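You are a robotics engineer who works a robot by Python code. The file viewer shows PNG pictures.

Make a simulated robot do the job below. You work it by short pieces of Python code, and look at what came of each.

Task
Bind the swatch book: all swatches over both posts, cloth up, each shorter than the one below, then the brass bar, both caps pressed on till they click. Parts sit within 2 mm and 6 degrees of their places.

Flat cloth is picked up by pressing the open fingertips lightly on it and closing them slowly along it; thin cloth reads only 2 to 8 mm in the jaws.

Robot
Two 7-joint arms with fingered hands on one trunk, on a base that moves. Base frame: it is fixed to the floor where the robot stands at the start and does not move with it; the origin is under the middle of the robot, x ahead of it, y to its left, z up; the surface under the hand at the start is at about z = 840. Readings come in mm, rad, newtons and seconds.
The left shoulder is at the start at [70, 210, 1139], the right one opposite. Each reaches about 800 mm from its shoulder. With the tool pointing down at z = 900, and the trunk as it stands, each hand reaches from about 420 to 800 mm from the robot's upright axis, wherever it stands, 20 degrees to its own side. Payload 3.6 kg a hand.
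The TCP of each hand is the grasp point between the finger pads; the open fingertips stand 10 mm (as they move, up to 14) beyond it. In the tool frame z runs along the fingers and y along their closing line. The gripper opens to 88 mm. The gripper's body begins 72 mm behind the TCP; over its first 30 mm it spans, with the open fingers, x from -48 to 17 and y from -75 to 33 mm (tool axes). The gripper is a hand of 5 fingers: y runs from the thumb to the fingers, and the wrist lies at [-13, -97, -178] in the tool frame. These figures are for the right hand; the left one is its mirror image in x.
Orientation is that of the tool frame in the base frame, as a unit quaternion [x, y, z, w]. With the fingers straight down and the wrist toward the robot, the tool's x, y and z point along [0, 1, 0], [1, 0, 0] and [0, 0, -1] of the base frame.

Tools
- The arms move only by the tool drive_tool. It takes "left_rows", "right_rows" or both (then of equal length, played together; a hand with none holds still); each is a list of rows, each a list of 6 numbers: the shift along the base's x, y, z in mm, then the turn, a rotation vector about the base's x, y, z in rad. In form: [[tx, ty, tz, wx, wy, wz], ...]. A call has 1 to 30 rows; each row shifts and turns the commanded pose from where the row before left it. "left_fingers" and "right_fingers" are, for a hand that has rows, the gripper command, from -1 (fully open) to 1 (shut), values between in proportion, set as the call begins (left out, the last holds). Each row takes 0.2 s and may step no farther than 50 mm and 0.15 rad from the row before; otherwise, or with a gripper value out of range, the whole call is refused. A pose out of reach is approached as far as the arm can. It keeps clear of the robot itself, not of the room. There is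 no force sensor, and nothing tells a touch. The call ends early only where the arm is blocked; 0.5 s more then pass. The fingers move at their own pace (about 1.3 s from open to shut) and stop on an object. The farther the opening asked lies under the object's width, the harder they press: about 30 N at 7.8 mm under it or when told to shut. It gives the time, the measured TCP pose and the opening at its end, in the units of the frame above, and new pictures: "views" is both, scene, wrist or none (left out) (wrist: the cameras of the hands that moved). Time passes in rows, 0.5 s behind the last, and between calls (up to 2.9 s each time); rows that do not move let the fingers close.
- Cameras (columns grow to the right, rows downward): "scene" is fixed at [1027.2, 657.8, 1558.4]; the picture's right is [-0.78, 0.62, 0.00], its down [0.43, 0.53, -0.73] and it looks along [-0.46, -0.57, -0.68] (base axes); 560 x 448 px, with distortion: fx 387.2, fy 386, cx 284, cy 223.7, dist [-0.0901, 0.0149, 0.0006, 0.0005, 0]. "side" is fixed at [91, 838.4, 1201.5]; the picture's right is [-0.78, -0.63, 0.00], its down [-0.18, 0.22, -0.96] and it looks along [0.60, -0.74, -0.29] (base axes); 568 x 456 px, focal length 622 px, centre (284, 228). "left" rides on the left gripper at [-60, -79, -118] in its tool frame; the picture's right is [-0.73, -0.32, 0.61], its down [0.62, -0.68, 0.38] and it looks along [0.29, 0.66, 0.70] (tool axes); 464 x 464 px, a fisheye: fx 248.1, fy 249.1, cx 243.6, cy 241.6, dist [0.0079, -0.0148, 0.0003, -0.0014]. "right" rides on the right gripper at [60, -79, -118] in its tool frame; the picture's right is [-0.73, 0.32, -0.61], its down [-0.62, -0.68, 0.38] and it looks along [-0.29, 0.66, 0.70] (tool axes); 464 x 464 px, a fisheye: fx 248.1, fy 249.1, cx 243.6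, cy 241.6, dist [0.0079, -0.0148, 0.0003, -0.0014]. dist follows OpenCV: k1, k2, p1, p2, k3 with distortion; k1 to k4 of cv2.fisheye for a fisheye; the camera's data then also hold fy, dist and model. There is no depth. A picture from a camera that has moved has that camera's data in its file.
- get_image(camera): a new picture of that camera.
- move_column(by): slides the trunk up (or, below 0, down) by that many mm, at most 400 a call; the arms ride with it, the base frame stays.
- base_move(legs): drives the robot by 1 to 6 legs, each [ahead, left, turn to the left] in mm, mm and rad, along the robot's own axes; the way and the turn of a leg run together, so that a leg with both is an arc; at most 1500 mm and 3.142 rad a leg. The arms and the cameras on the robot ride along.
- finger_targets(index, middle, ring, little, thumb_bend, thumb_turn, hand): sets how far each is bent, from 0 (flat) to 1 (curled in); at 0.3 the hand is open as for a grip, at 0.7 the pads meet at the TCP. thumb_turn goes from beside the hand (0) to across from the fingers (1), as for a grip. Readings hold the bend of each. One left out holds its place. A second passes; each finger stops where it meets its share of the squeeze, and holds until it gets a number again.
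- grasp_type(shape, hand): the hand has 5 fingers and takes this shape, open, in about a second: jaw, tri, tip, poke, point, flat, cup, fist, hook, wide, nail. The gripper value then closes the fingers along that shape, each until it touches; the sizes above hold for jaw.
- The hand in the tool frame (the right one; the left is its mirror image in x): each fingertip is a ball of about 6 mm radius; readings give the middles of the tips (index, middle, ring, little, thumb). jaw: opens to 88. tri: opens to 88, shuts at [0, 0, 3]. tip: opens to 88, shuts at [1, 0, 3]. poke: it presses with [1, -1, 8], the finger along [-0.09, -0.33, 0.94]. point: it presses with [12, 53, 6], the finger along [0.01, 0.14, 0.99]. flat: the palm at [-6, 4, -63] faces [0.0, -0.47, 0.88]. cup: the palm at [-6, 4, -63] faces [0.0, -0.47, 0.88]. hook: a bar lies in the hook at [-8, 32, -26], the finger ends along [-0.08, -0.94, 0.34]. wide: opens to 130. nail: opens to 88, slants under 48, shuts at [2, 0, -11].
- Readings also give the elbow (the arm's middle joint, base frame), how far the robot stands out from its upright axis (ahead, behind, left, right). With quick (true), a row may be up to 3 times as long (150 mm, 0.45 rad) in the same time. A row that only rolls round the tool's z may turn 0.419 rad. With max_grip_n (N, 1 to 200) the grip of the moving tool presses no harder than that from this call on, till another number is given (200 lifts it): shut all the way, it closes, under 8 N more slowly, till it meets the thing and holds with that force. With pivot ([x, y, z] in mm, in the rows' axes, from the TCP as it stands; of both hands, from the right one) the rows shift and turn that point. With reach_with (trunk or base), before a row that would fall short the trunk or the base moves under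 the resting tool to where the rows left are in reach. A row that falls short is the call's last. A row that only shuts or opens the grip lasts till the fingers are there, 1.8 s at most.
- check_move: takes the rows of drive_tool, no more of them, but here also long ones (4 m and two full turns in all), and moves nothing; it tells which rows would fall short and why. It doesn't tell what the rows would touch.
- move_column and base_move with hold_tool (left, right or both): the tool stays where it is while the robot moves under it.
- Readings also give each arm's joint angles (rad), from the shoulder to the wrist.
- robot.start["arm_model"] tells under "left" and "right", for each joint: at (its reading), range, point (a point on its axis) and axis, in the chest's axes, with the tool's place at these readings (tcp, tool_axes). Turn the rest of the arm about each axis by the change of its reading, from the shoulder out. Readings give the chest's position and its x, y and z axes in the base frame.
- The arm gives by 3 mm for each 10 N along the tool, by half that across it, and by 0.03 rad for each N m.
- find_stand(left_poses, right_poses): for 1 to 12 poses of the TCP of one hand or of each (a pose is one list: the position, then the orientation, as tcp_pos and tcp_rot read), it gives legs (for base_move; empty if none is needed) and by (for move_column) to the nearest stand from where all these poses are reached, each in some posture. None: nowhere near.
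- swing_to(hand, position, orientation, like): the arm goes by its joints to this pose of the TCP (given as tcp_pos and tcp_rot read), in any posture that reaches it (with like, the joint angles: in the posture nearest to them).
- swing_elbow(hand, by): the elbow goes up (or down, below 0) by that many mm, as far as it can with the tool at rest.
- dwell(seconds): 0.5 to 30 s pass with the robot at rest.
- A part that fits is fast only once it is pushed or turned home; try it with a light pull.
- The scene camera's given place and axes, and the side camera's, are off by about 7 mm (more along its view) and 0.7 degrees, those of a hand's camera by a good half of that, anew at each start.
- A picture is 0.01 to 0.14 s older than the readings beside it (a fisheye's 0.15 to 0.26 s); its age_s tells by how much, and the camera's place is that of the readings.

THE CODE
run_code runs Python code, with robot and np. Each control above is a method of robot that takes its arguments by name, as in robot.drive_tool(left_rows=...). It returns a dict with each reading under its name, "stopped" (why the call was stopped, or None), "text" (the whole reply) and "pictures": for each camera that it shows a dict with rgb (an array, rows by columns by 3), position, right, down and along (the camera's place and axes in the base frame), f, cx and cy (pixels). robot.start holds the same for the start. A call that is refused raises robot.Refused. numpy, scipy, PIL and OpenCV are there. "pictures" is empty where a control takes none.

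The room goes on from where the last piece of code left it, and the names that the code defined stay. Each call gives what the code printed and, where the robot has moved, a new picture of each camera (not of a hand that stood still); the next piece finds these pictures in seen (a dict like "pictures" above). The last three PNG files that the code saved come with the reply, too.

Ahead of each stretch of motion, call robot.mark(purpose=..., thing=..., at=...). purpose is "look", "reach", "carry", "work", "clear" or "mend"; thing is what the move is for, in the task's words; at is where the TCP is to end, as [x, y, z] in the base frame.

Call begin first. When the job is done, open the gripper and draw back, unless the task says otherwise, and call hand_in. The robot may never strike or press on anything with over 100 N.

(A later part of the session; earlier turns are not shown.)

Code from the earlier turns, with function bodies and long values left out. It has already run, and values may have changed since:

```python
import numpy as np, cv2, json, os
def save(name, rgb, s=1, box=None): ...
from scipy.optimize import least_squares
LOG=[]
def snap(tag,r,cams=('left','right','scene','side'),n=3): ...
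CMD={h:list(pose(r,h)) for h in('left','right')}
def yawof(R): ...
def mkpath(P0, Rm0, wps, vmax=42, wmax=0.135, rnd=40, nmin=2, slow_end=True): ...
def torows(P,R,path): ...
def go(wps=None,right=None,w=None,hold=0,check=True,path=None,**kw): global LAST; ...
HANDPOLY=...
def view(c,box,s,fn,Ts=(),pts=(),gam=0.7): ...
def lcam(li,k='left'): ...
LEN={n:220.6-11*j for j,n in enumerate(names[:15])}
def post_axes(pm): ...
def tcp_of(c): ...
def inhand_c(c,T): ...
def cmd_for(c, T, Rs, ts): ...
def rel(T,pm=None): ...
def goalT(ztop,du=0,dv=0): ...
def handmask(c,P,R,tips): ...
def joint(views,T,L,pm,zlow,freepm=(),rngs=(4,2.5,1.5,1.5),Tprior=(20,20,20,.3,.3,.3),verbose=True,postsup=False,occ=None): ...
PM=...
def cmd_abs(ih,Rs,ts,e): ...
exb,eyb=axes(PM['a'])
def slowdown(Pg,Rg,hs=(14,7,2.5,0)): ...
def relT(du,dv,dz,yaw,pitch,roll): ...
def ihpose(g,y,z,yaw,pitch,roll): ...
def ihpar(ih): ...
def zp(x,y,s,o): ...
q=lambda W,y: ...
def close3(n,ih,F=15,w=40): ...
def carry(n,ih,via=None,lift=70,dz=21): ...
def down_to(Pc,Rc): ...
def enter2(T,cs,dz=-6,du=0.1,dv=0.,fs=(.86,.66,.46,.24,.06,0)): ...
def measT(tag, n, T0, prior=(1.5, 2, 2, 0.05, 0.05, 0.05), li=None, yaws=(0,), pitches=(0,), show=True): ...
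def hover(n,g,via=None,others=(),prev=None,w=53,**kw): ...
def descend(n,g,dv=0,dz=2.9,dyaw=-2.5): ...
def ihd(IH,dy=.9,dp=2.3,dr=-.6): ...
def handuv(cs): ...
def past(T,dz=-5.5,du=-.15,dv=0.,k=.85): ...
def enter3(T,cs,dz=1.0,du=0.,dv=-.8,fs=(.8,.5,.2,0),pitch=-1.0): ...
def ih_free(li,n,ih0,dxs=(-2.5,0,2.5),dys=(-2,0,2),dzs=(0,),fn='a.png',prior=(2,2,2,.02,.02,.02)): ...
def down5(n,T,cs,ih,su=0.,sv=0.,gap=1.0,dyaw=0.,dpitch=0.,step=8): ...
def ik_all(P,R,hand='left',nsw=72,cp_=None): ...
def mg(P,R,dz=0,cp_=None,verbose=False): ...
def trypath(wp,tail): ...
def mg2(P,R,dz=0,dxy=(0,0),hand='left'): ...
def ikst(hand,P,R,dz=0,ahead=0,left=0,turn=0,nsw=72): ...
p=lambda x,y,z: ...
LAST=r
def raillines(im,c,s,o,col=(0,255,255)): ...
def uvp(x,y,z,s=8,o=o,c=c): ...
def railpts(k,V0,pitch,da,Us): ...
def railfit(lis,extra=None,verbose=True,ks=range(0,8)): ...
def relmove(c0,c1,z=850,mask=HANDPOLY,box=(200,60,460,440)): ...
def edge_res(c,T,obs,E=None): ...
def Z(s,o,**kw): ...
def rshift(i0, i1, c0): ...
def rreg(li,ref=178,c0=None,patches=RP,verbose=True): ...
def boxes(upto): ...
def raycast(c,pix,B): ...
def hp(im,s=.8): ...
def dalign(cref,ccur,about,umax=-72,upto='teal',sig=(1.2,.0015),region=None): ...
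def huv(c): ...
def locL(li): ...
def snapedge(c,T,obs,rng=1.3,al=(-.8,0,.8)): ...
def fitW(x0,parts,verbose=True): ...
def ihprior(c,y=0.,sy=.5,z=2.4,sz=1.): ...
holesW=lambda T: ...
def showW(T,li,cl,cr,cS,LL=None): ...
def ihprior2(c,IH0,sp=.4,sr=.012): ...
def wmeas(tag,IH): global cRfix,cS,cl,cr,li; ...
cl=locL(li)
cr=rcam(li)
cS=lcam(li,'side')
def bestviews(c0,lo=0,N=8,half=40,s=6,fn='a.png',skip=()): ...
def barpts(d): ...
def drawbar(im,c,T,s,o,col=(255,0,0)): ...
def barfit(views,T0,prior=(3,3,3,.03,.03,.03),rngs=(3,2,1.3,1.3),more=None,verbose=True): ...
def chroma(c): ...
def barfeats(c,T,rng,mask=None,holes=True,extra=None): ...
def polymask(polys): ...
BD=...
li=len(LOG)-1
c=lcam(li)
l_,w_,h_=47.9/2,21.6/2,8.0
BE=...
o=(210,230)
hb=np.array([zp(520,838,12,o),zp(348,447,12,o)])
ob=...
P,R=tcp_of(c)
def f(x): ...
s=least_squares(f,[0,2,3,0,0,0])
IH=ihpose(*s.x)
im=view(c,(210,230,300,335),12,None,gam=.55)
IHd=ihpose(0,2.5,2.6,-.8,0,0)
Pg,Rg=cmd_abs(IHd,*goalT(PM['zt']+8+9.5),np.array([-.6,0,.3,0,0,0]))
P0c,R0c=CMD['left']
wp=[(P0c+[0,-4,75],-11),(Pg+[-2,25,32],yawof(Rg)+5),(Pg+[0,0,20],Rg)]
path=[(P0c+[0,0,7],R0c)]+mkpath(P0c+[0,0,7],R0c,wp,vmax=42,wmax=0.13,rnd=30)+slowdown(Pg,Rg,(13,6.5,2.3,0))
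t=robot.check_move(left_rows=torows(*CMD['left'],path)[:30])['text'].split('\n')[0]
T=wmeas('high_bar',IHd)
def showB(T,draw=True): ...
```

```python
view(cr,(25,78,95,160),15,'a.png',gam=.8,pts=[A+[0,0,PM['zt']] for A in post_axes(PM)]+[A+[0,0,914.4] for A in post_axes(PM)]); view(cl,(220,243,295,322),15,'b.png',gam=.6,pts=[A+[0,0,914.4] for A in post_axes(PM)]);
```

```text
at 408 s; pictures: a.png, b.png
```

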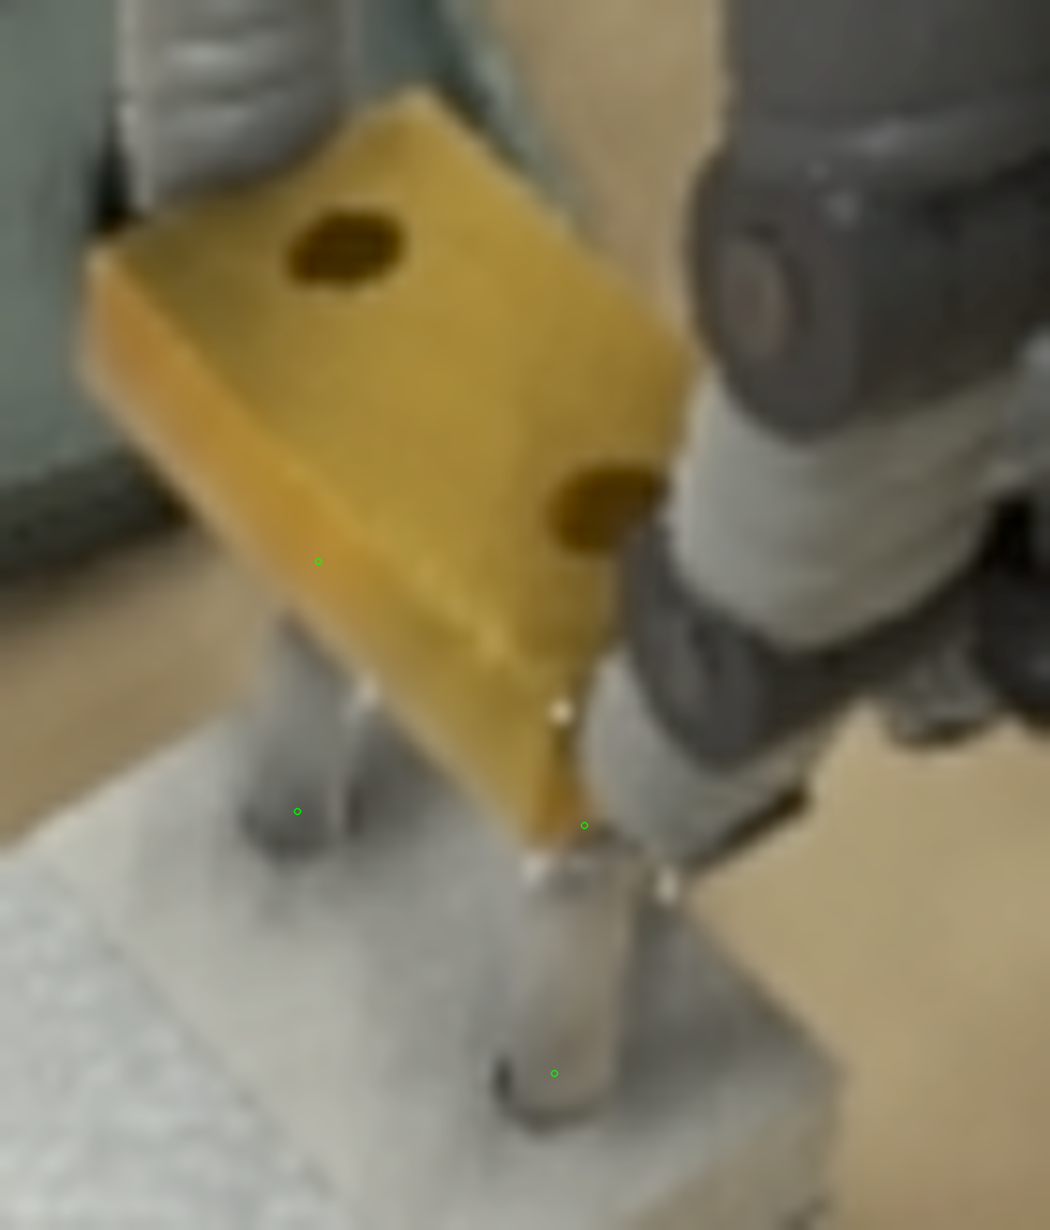

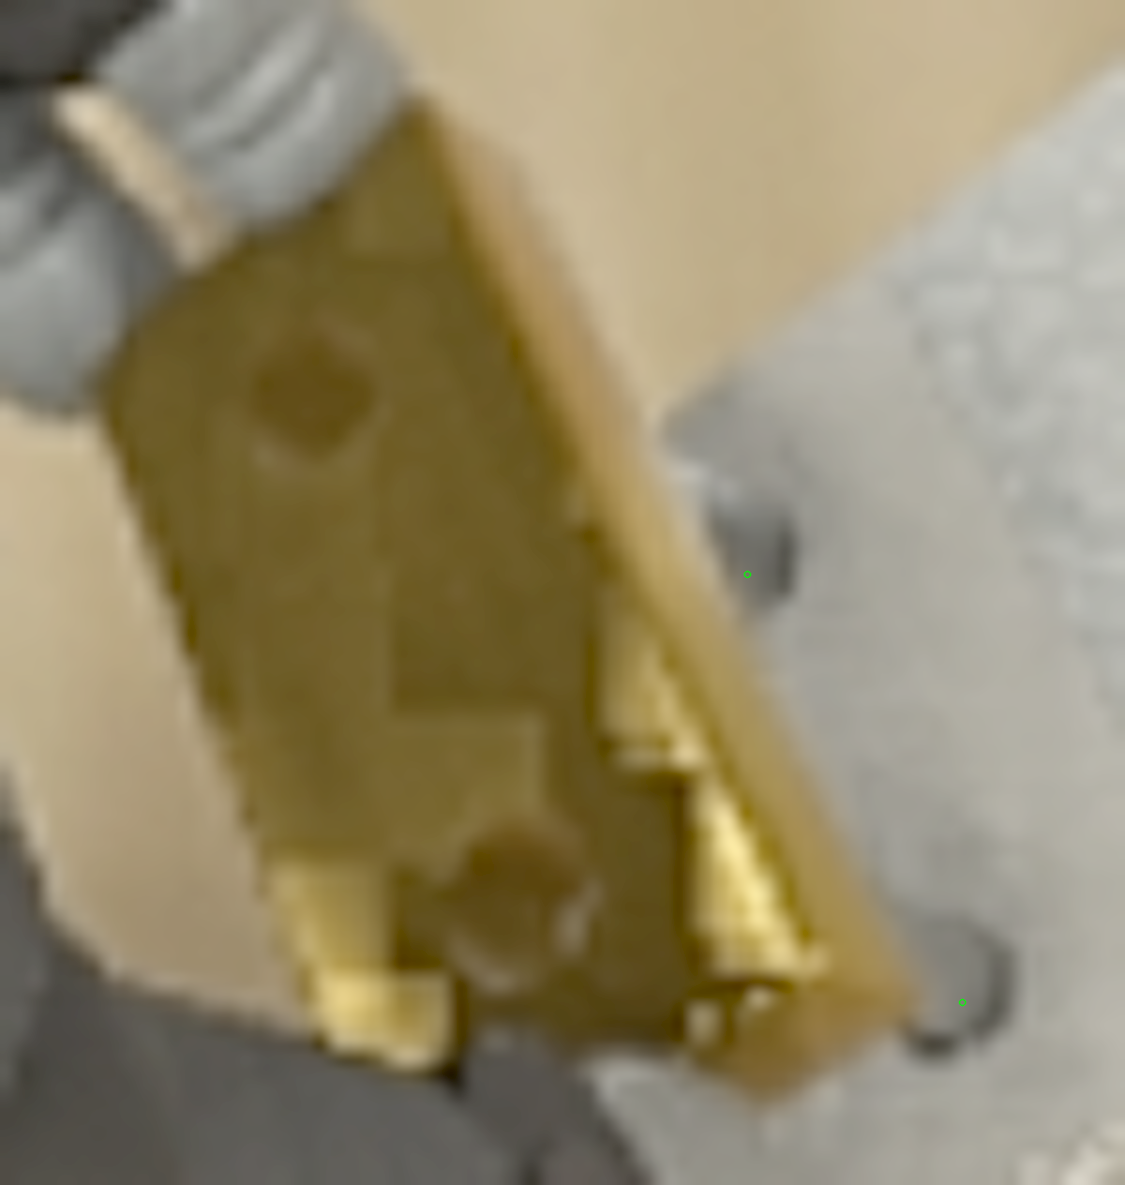

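```python
TW=relT(-.29,-.1,-18.97,-1.16,0,0)
def anchor(c,about,mask,sig=(.6,.001),posts=False,zlow=920,T=None,Lw=None,verbose=True):
    v=dict(c=c,mask=mask,sw=True,posts=posts,sig=sig,about=about,board=False,pmg=-50)
    _,cs,_=joint([v],T or TW,Lw or LEN['white'],PM,zlow,postsup=True,rngs=(2.5,1.5,1.5),Tprior=(.01,.01,.01,1e-4,1e-4,1e-4),verbose=verbose); return cs[0]
def hullmask(c,pts,grow=3,base=None):
    m=polymask([cv2.convexHull(c.proj(np.array(pts)).astype(np.float32))[:,0]]); m.m=cv2.dilate(m.m,np.ones((2*grow+1,)*2,np.uint8))
    if base is not None: m.m=np.maximum(m.m,base.m)
    return m
def barW(T): a,b,_=barpts(BD); return np.r_[a,b]@T[0].T+T[1]
P,R=tcp_of(cl); cl2=anchor(cl,P,hullmask(cl,barW(T),3,HANDPOLY)); print(huv(cl2))
cr2=anchor(cr,cr.pos,hullmask(cr,barW(T),3,handmask(cr,P,R,LAST['left_fingertips'])),sig=(.3,.0005),posts=True,zlow=917)
oR_=(25,78); oL_=(220,243)
hR=np.array([zp(346,248,15,oR_),zp(612,510,15,oR_)]); hL=np.array([zp(513,902,15,oL_),zp(313,398,15,oL_)])
eR=Z(15,oR_,near=[(130,226),(345,130),(400,100)],head=[(470,130),(560,218),(660,318)],tailb=[(105,410),(170,480),(330,650),(450,775)],v_tn=[(86,300),(81,350)],tail=[(300,470),(430,585),(558,710)],farb=[(560,848)])
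eL=Z(15,oL_,head=[(112,460),(180,630),(248,800),(300,990)],tailb=[(560,250),(660,460),(780,695),(870,885)],nearb=[(890,1035),(800,1085)],far=[(200,268),(390,118)],tail=[(455,180),(555,410),(810,955)])
parts=[lambda T:(cr2.proj(holesW(T))-hR).ravel()/[.2,.2,.4,.3],lambda T:edge_res(cr2,T,eR,BE)/.5,lambda T:(cl2.proj(holesW(T))-hL).ravel()/.4,lambda T:edge_res(cl2,T,eL,BE)/.55]
T=fitW(rel(T),parts); IH=inhand_c(cl2,T); print(IH[1].round(2),ihpar(IH).round(2)); cl,cr=cl2,cr2; showB(T)
```

```text
view 0 shift [-0.28  0.08 -0.34] [-0. -0. -0.] {0: (13, 0.25), 1: (19, -0.0), 3: (17, -0.06), 4: (22, -0.05), 6: (10, -0.37)} posts  board 
  sigma [0.01 0.01 0.01] [0.01 0.01 0.01] {}
[  0.85   3.24 954.35]
  view 0 shift [0.02 0.47 0.14] [ 0.2 -0.   0.1] {0: (17, 0.01), 1: (13, -0.16), 2: (6, -0.04), 3: (21, 0.26), 4: (11, -0.78), 7: (1, -1.35)} posts (9, 0.57) board 
  sigma [0.01 0.01 0.01] [0.01 0.01 0.01] {}
rel [ 0.69  2.76 19.08 -0.41 -1.07  1.21] sig [0.12 0.14 0.17 0.41 0.99 0.57]
    [-1.   2.  -0.4  2.7]
    [-0.4 -0.8 -0.1 -1.5 -1.4 -1.   1.   0.8  0.4  0.2 -0.6 -0.7 -0.1 -2.2 -2.9 -1.1]
    [-0.4  0.2 -1.3  0.3]
    [ 0.6  1.4  2.1  0.2  0.  -0.   0.9  0.8  0.6 -0.6  0.4  1.6  0.5 -0.1  0.4]
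[-0.15  0.48  1.87] [-0.2   0.81 -1.35]
at 408 s; pictures: a.png, b.png
```

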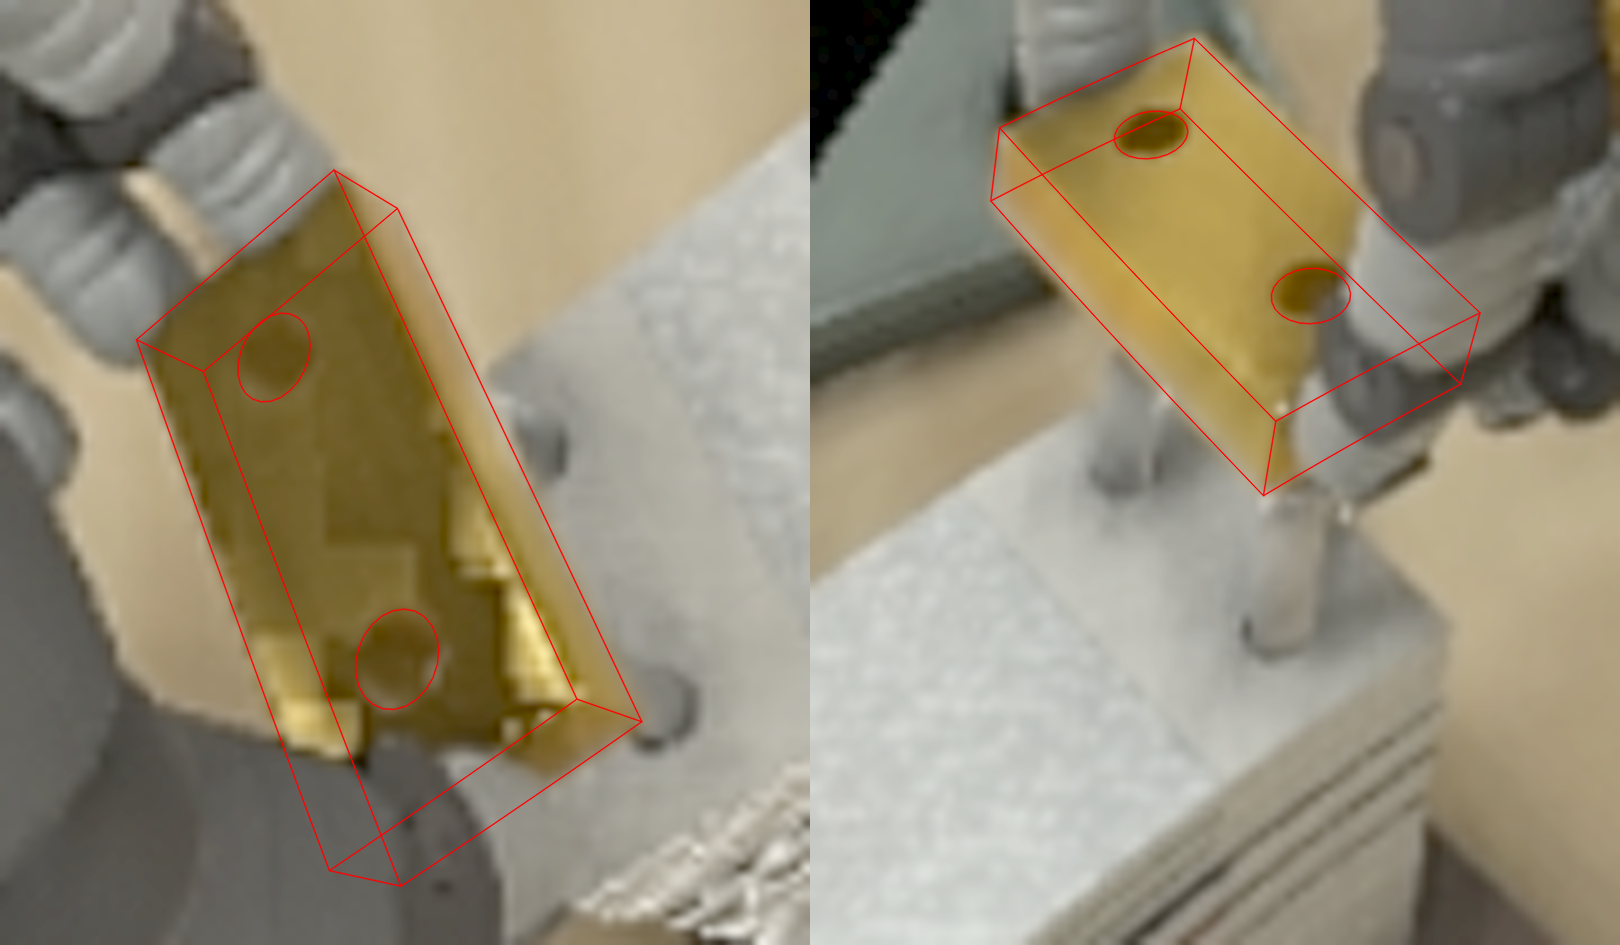

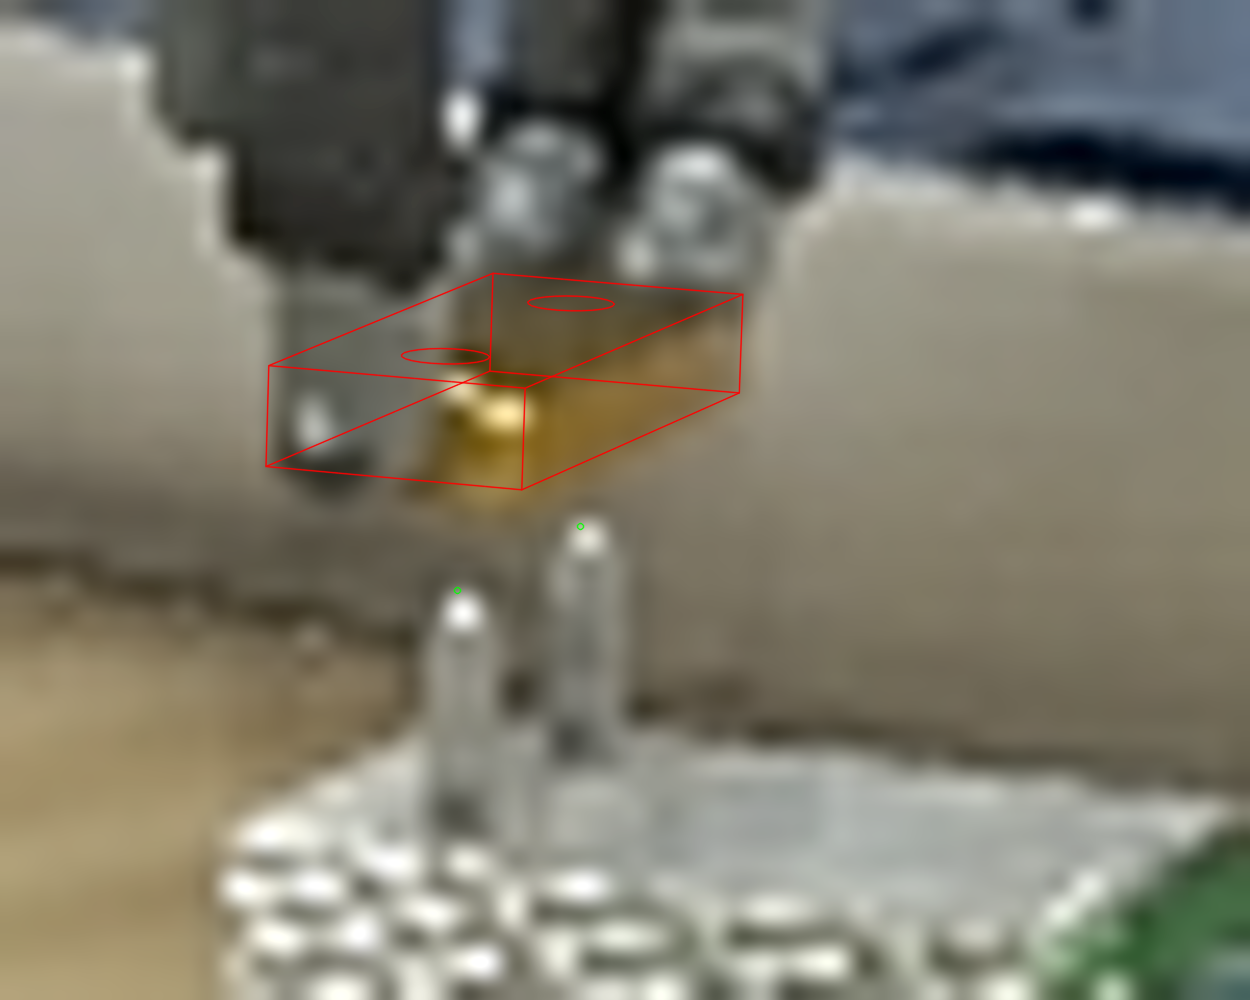

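```python
Tg=relT(.3,.1,8.8,-.2,-.7,.6); Pc,Rc=cmd_for(cl,T,*Tg); h=CMD['left'][0][2]-Pc[2]; print(Pc-CMD['left'][0])
go(path=[(Pc+[0,0,h*f],Rc) for f in (.8,.5,.2,0)],hold=1)
def bmeas(tag,IH):
    global cl,cr
    T=wmeas(tag,IH); P,R=tcp_of(cl); cl=anchor(cl,P,hullmask(cl,barW(T),3,HANDPOLY),verbose=False); P,R=tcp_of(cl); T=(R@IH[0],P+R@IH[1]); print('anchored',huv(cl),rel(T).round(2))
    a=view(cr,(25,88,95,170),13,None,gam=.8); b=view(cl,(220,243,295,325),13,None,gam=.6); save('c.png',np.concatenate([a,b],1)); showB(T); return T
T=bmeas('in_bar',IH)
```

```text
[  0.091  -2.671 -10.281]
t=409.5 left pos [ 725.4 -220.1  943.9] cmd [ 726.92 -221.37  942.92] yaw -80.25/-80.04 zaxis [ 0.005 -0.008] w 40.9 stopped None
hand [ -0.24   0.71 944.74] track [-0.47  0.97  1.82] reading [ -0.94   3.48 944.08]
if unmoved in hand [-0.39  0.22  9.47 -0.47 -0.61  0.86]
anchored [ -0.37   0.95 944.7 ] [-0.52  0.45  9.43 -0.47 -0.61  0.86]
at 410 s; pictures: scene, left, side, c.png, a.png, b.png
```

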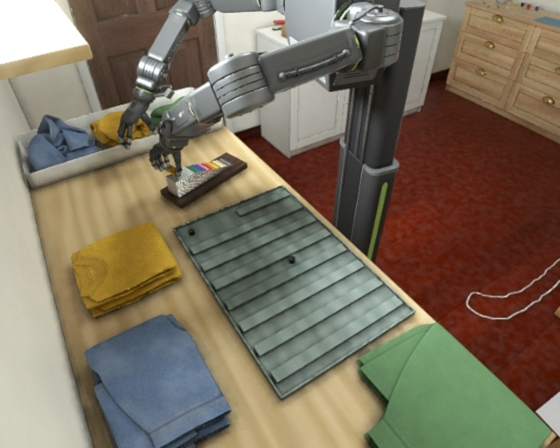

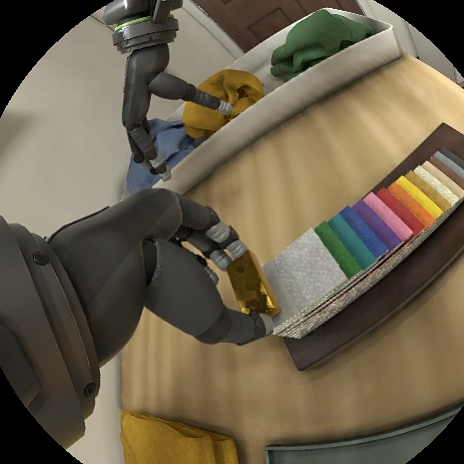

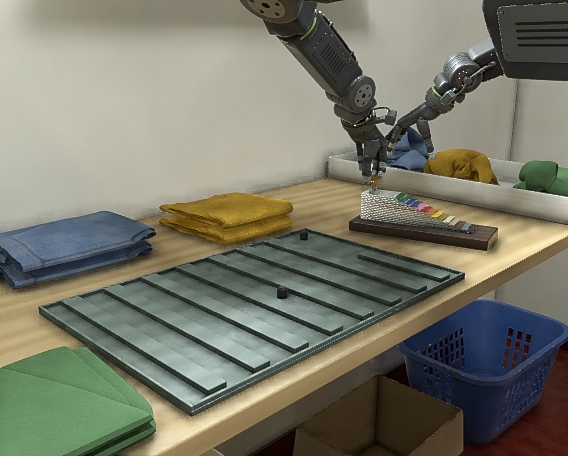

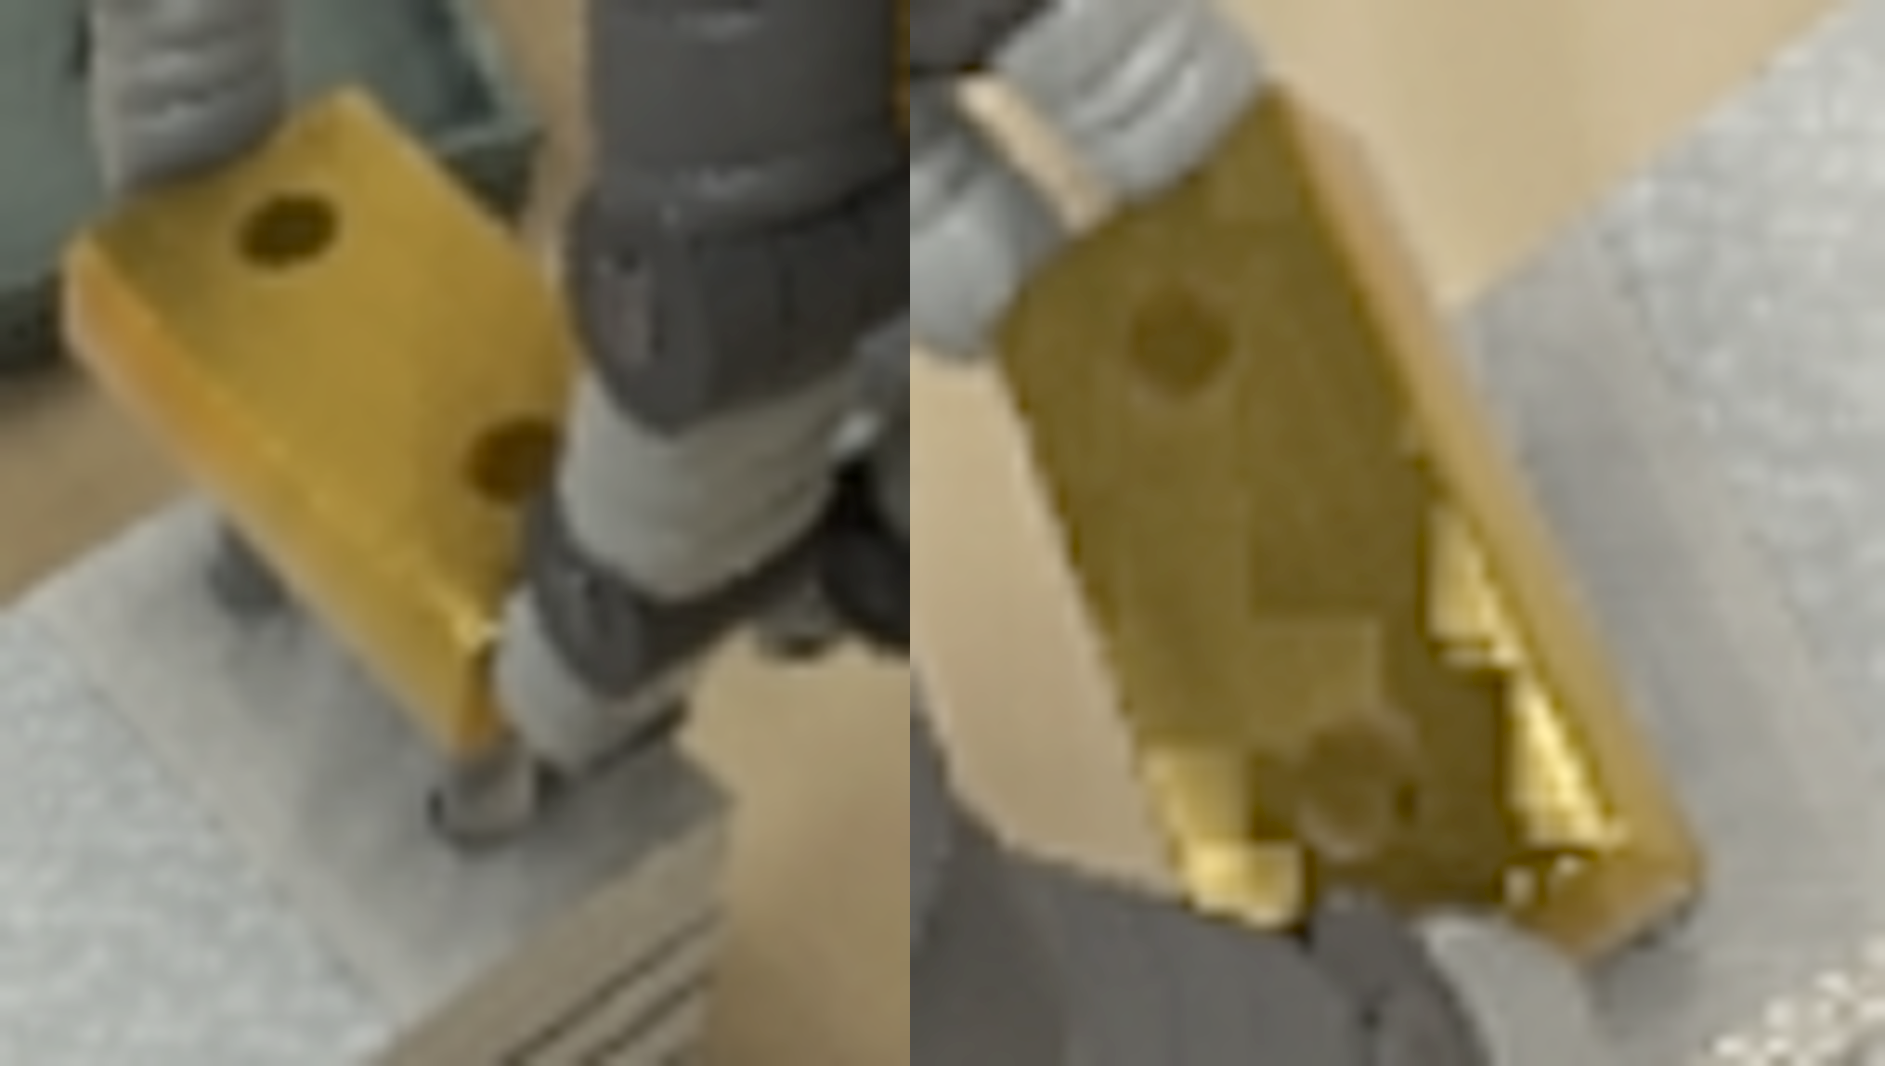

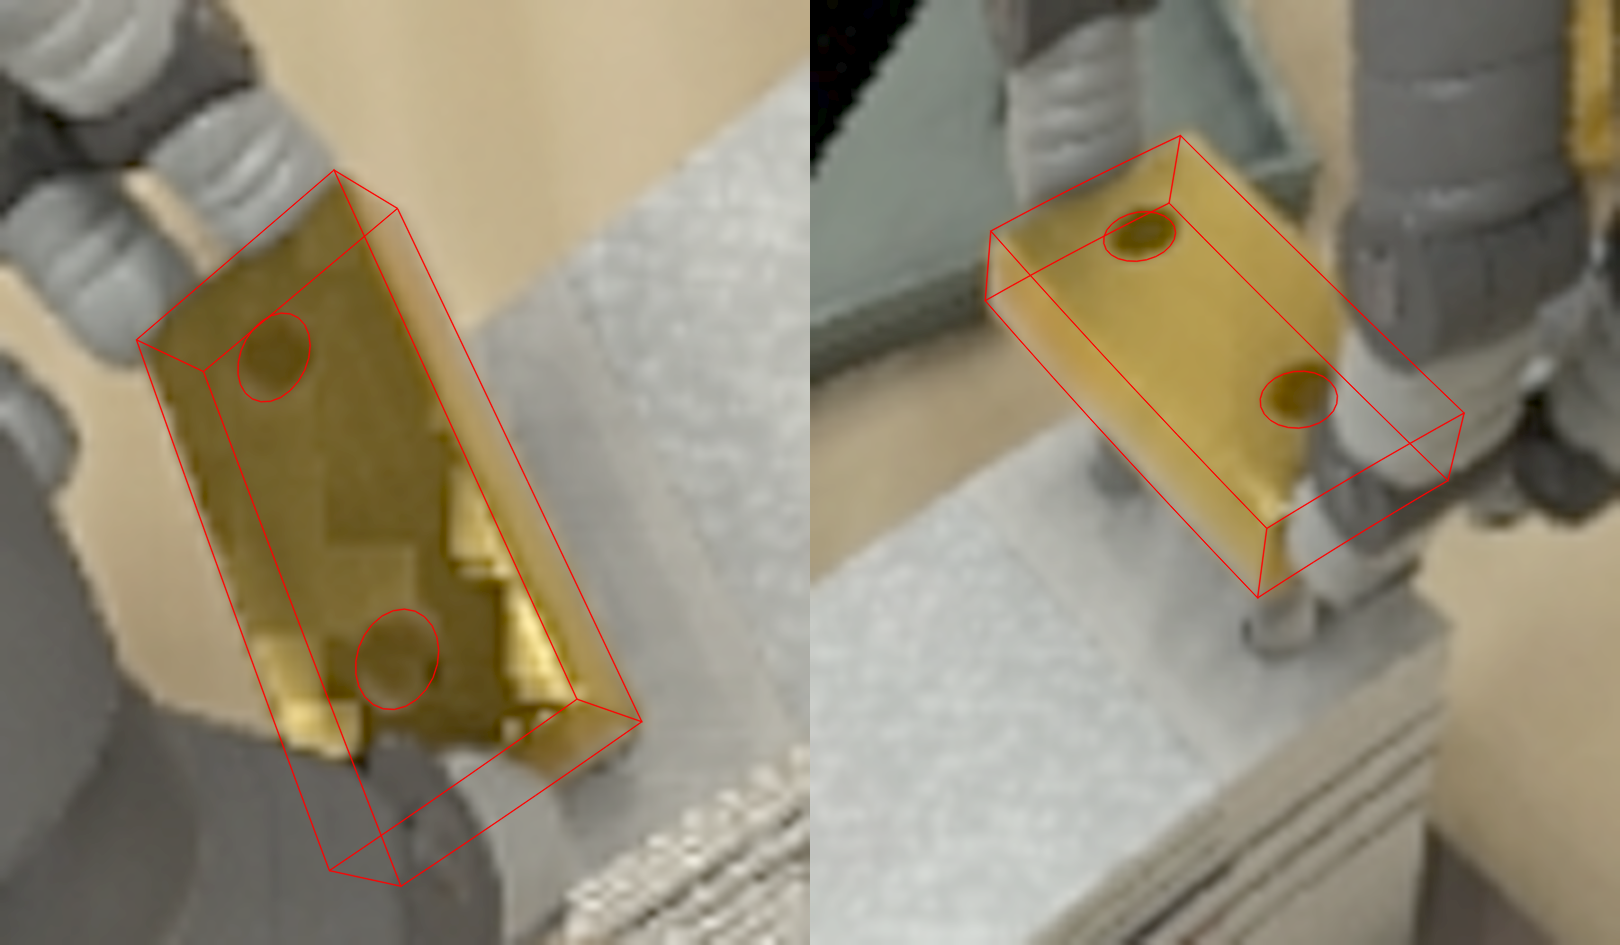

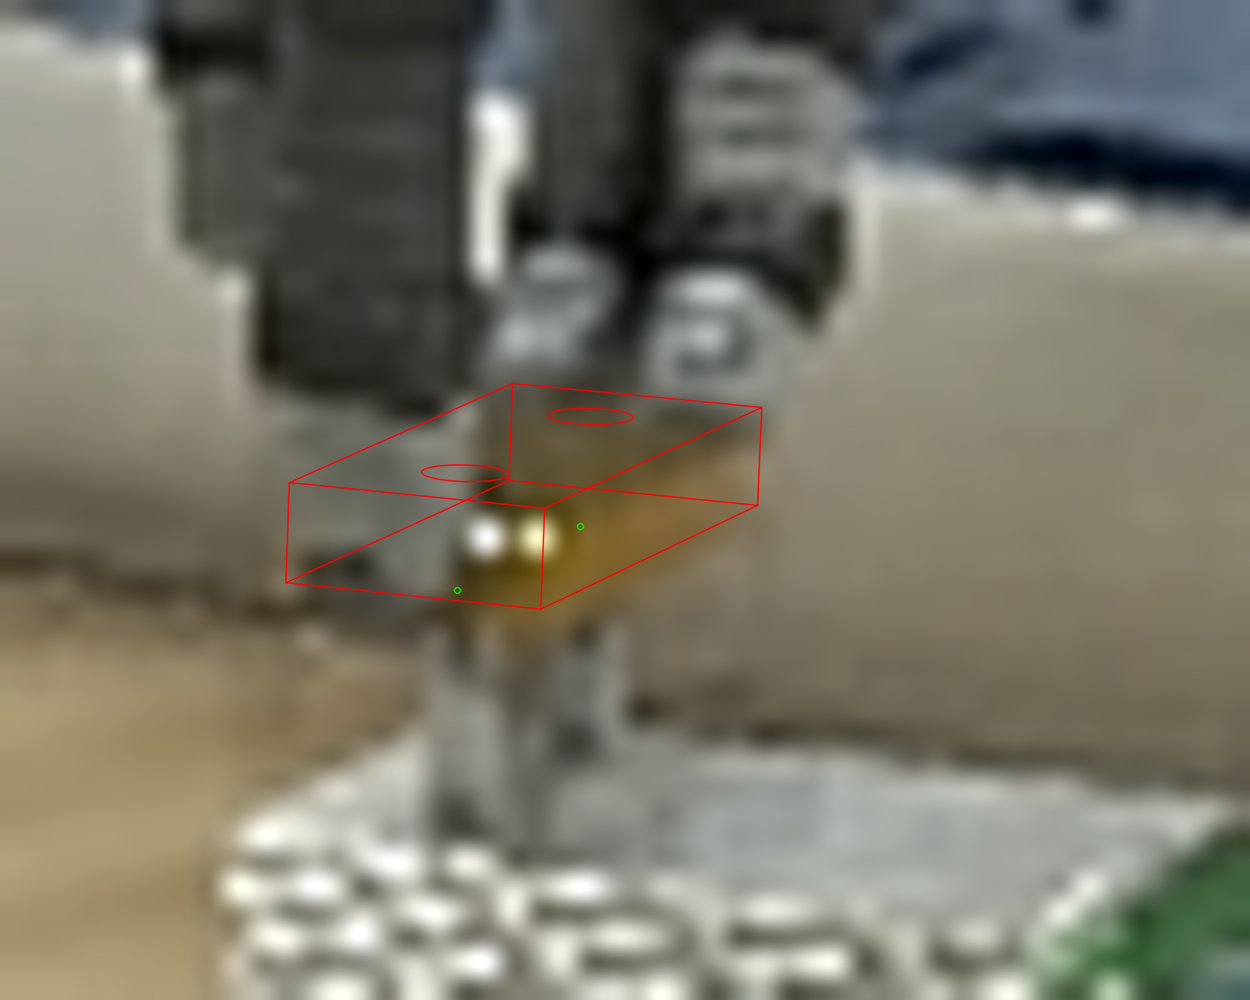

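```python
P0c,R0c=CMD['left']; d=.3*exb-.3*eyb
go(path=[(P0c+d+[0,0,-z],R0c) for z in (1,2.8,4.8,7)],hold=1,check=False); T=bmeas('in2_bar',IH)
```

```text
t=410.8 left pos [ 726.5 -221.6  938.2] cmd [ 727.27 -221.61  935.92] yaw -80.25/-80.04 zaxis [ 0.005 -0.008] w 39.6 stopped None
hand [ -0.04  -1.02 937.39] track [-0.57 -0.47  1.47] reading [ -0.8    0.26 938.37]
if unmoved in hand [-0.19 -1.52  2.12 -0.46 -0.65  0.77]
anchored [ -0.04  -0.8  937.54] [-0.19 -1.3   2.27 -0.46 -0.65  0.77]
at 411 s; pictures: scene, left, side, c.png, a.png, b.png
```

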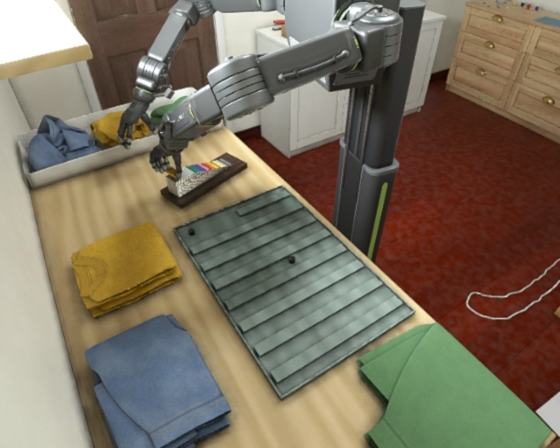

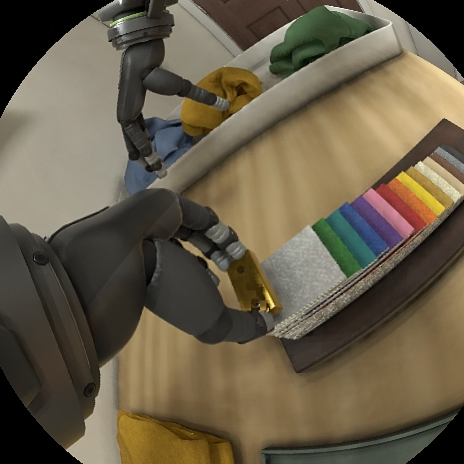

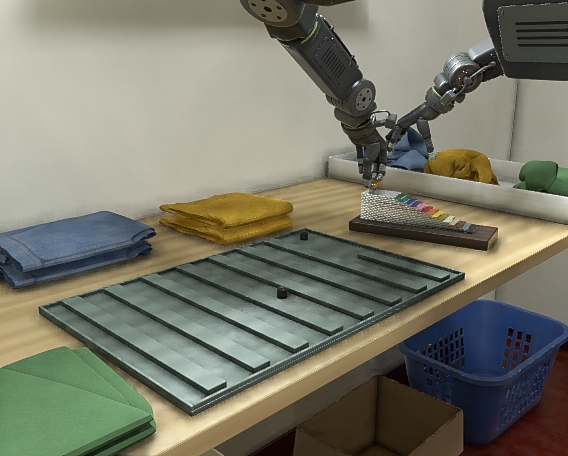

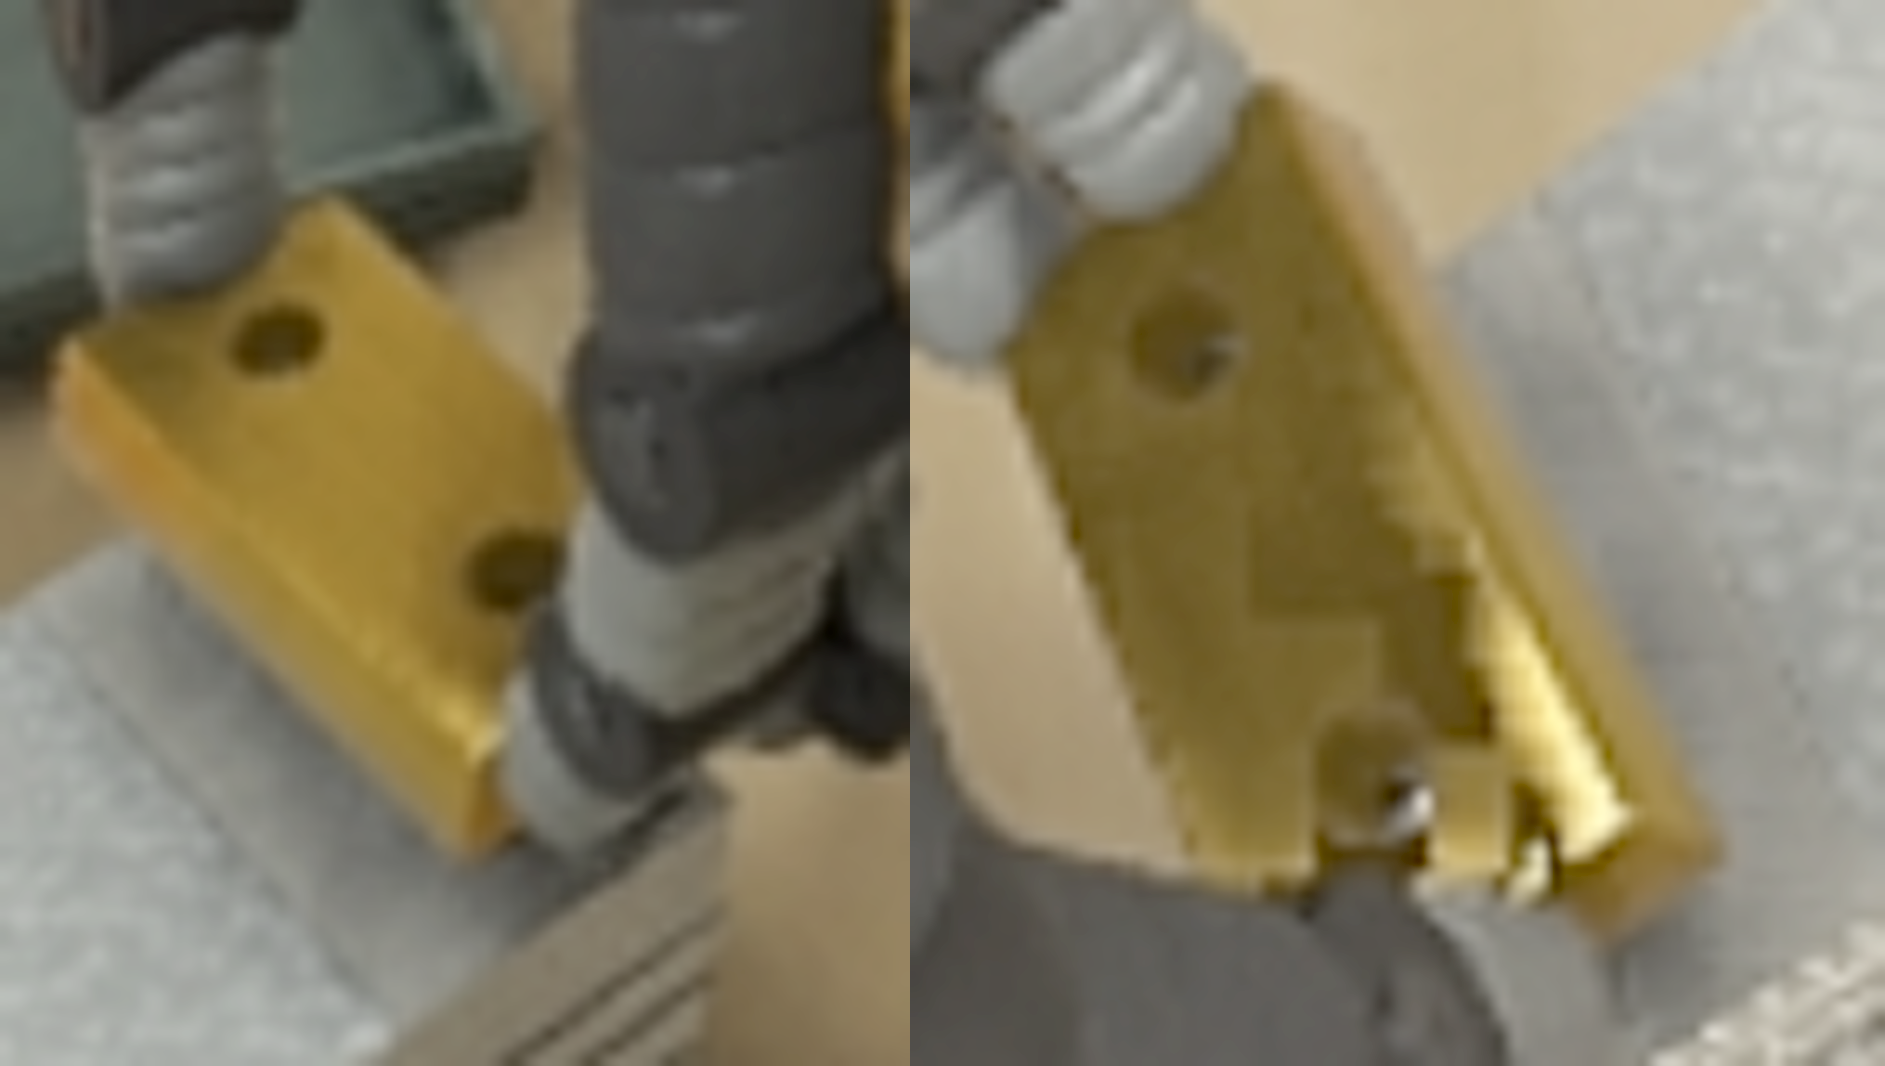

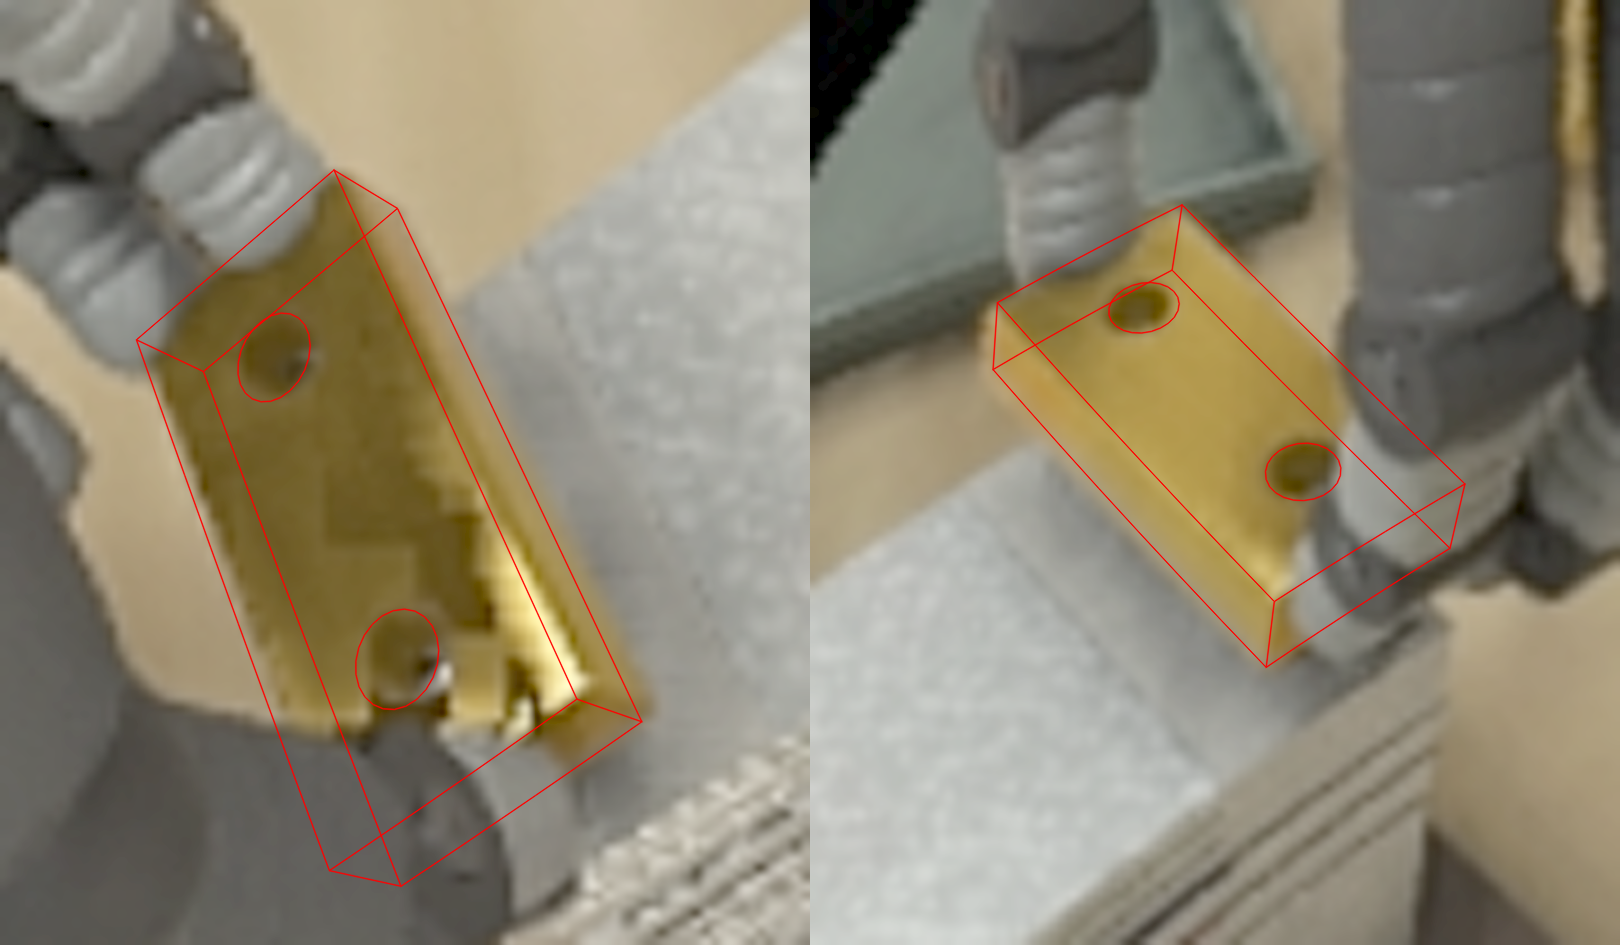

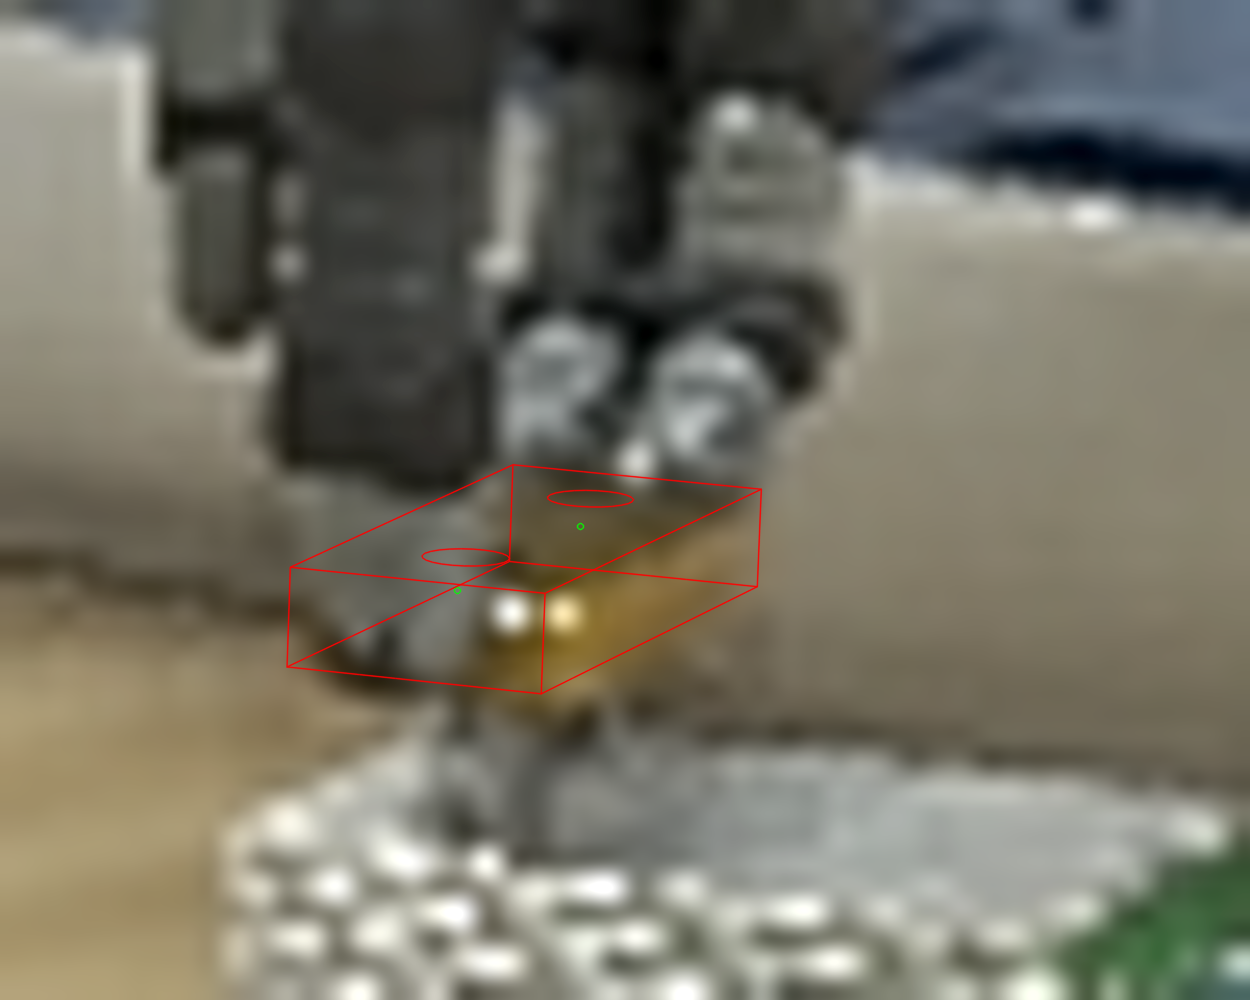

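```python
print(LAST['left_fingertips']); P0c,R0c=CMD['left']; d=.6*eyb
go(path=[(P0c+d+[0,0,-z],R0c) for z in (2,5.5,9,11.5,12.6)],hold=1,check=False); T=bmeas('bot_bar',IH); print(LAST['left_fingertips'])
```

```text
[[-5.2, 27.8, 3.5], [9.0, 26.8, 3.5], [23.2, 19.7, 0.2], [35.1, 21.5, -9.9], [-0.5, -27.4, 3.1]]
t=412.7 left pos [ 727.1 -222.5  925.7] cmd [ 727.16 -221.02  923.32] yaw -80.25/-80.04 zaxis [ 0.005 -0.008] w 38.5 stopped None
hand [ -0.55  -0.72 924.59] track [-1.08 -0.77  1.27] reading [ -1.2   -0.36 925.08]
if unmoved in hand [ -0.71  -1.22 -10.68  -0.42  -0.6    0.82]
anchored [ -0.74  -1.15 924.38] [ -0.89  -1.64 -10.88  -0.42  -0.6    0.82]
[[-6.7, 24.7, 3.0], [9.0, 25.6, 3.1], [23.2, 19.7, 0.2], [35.1, 21.5, -9.9], [0.7, -25.5, 2.0]]
at 413 s; pictures: scene, left, side, c.png, a.png, b.png
```

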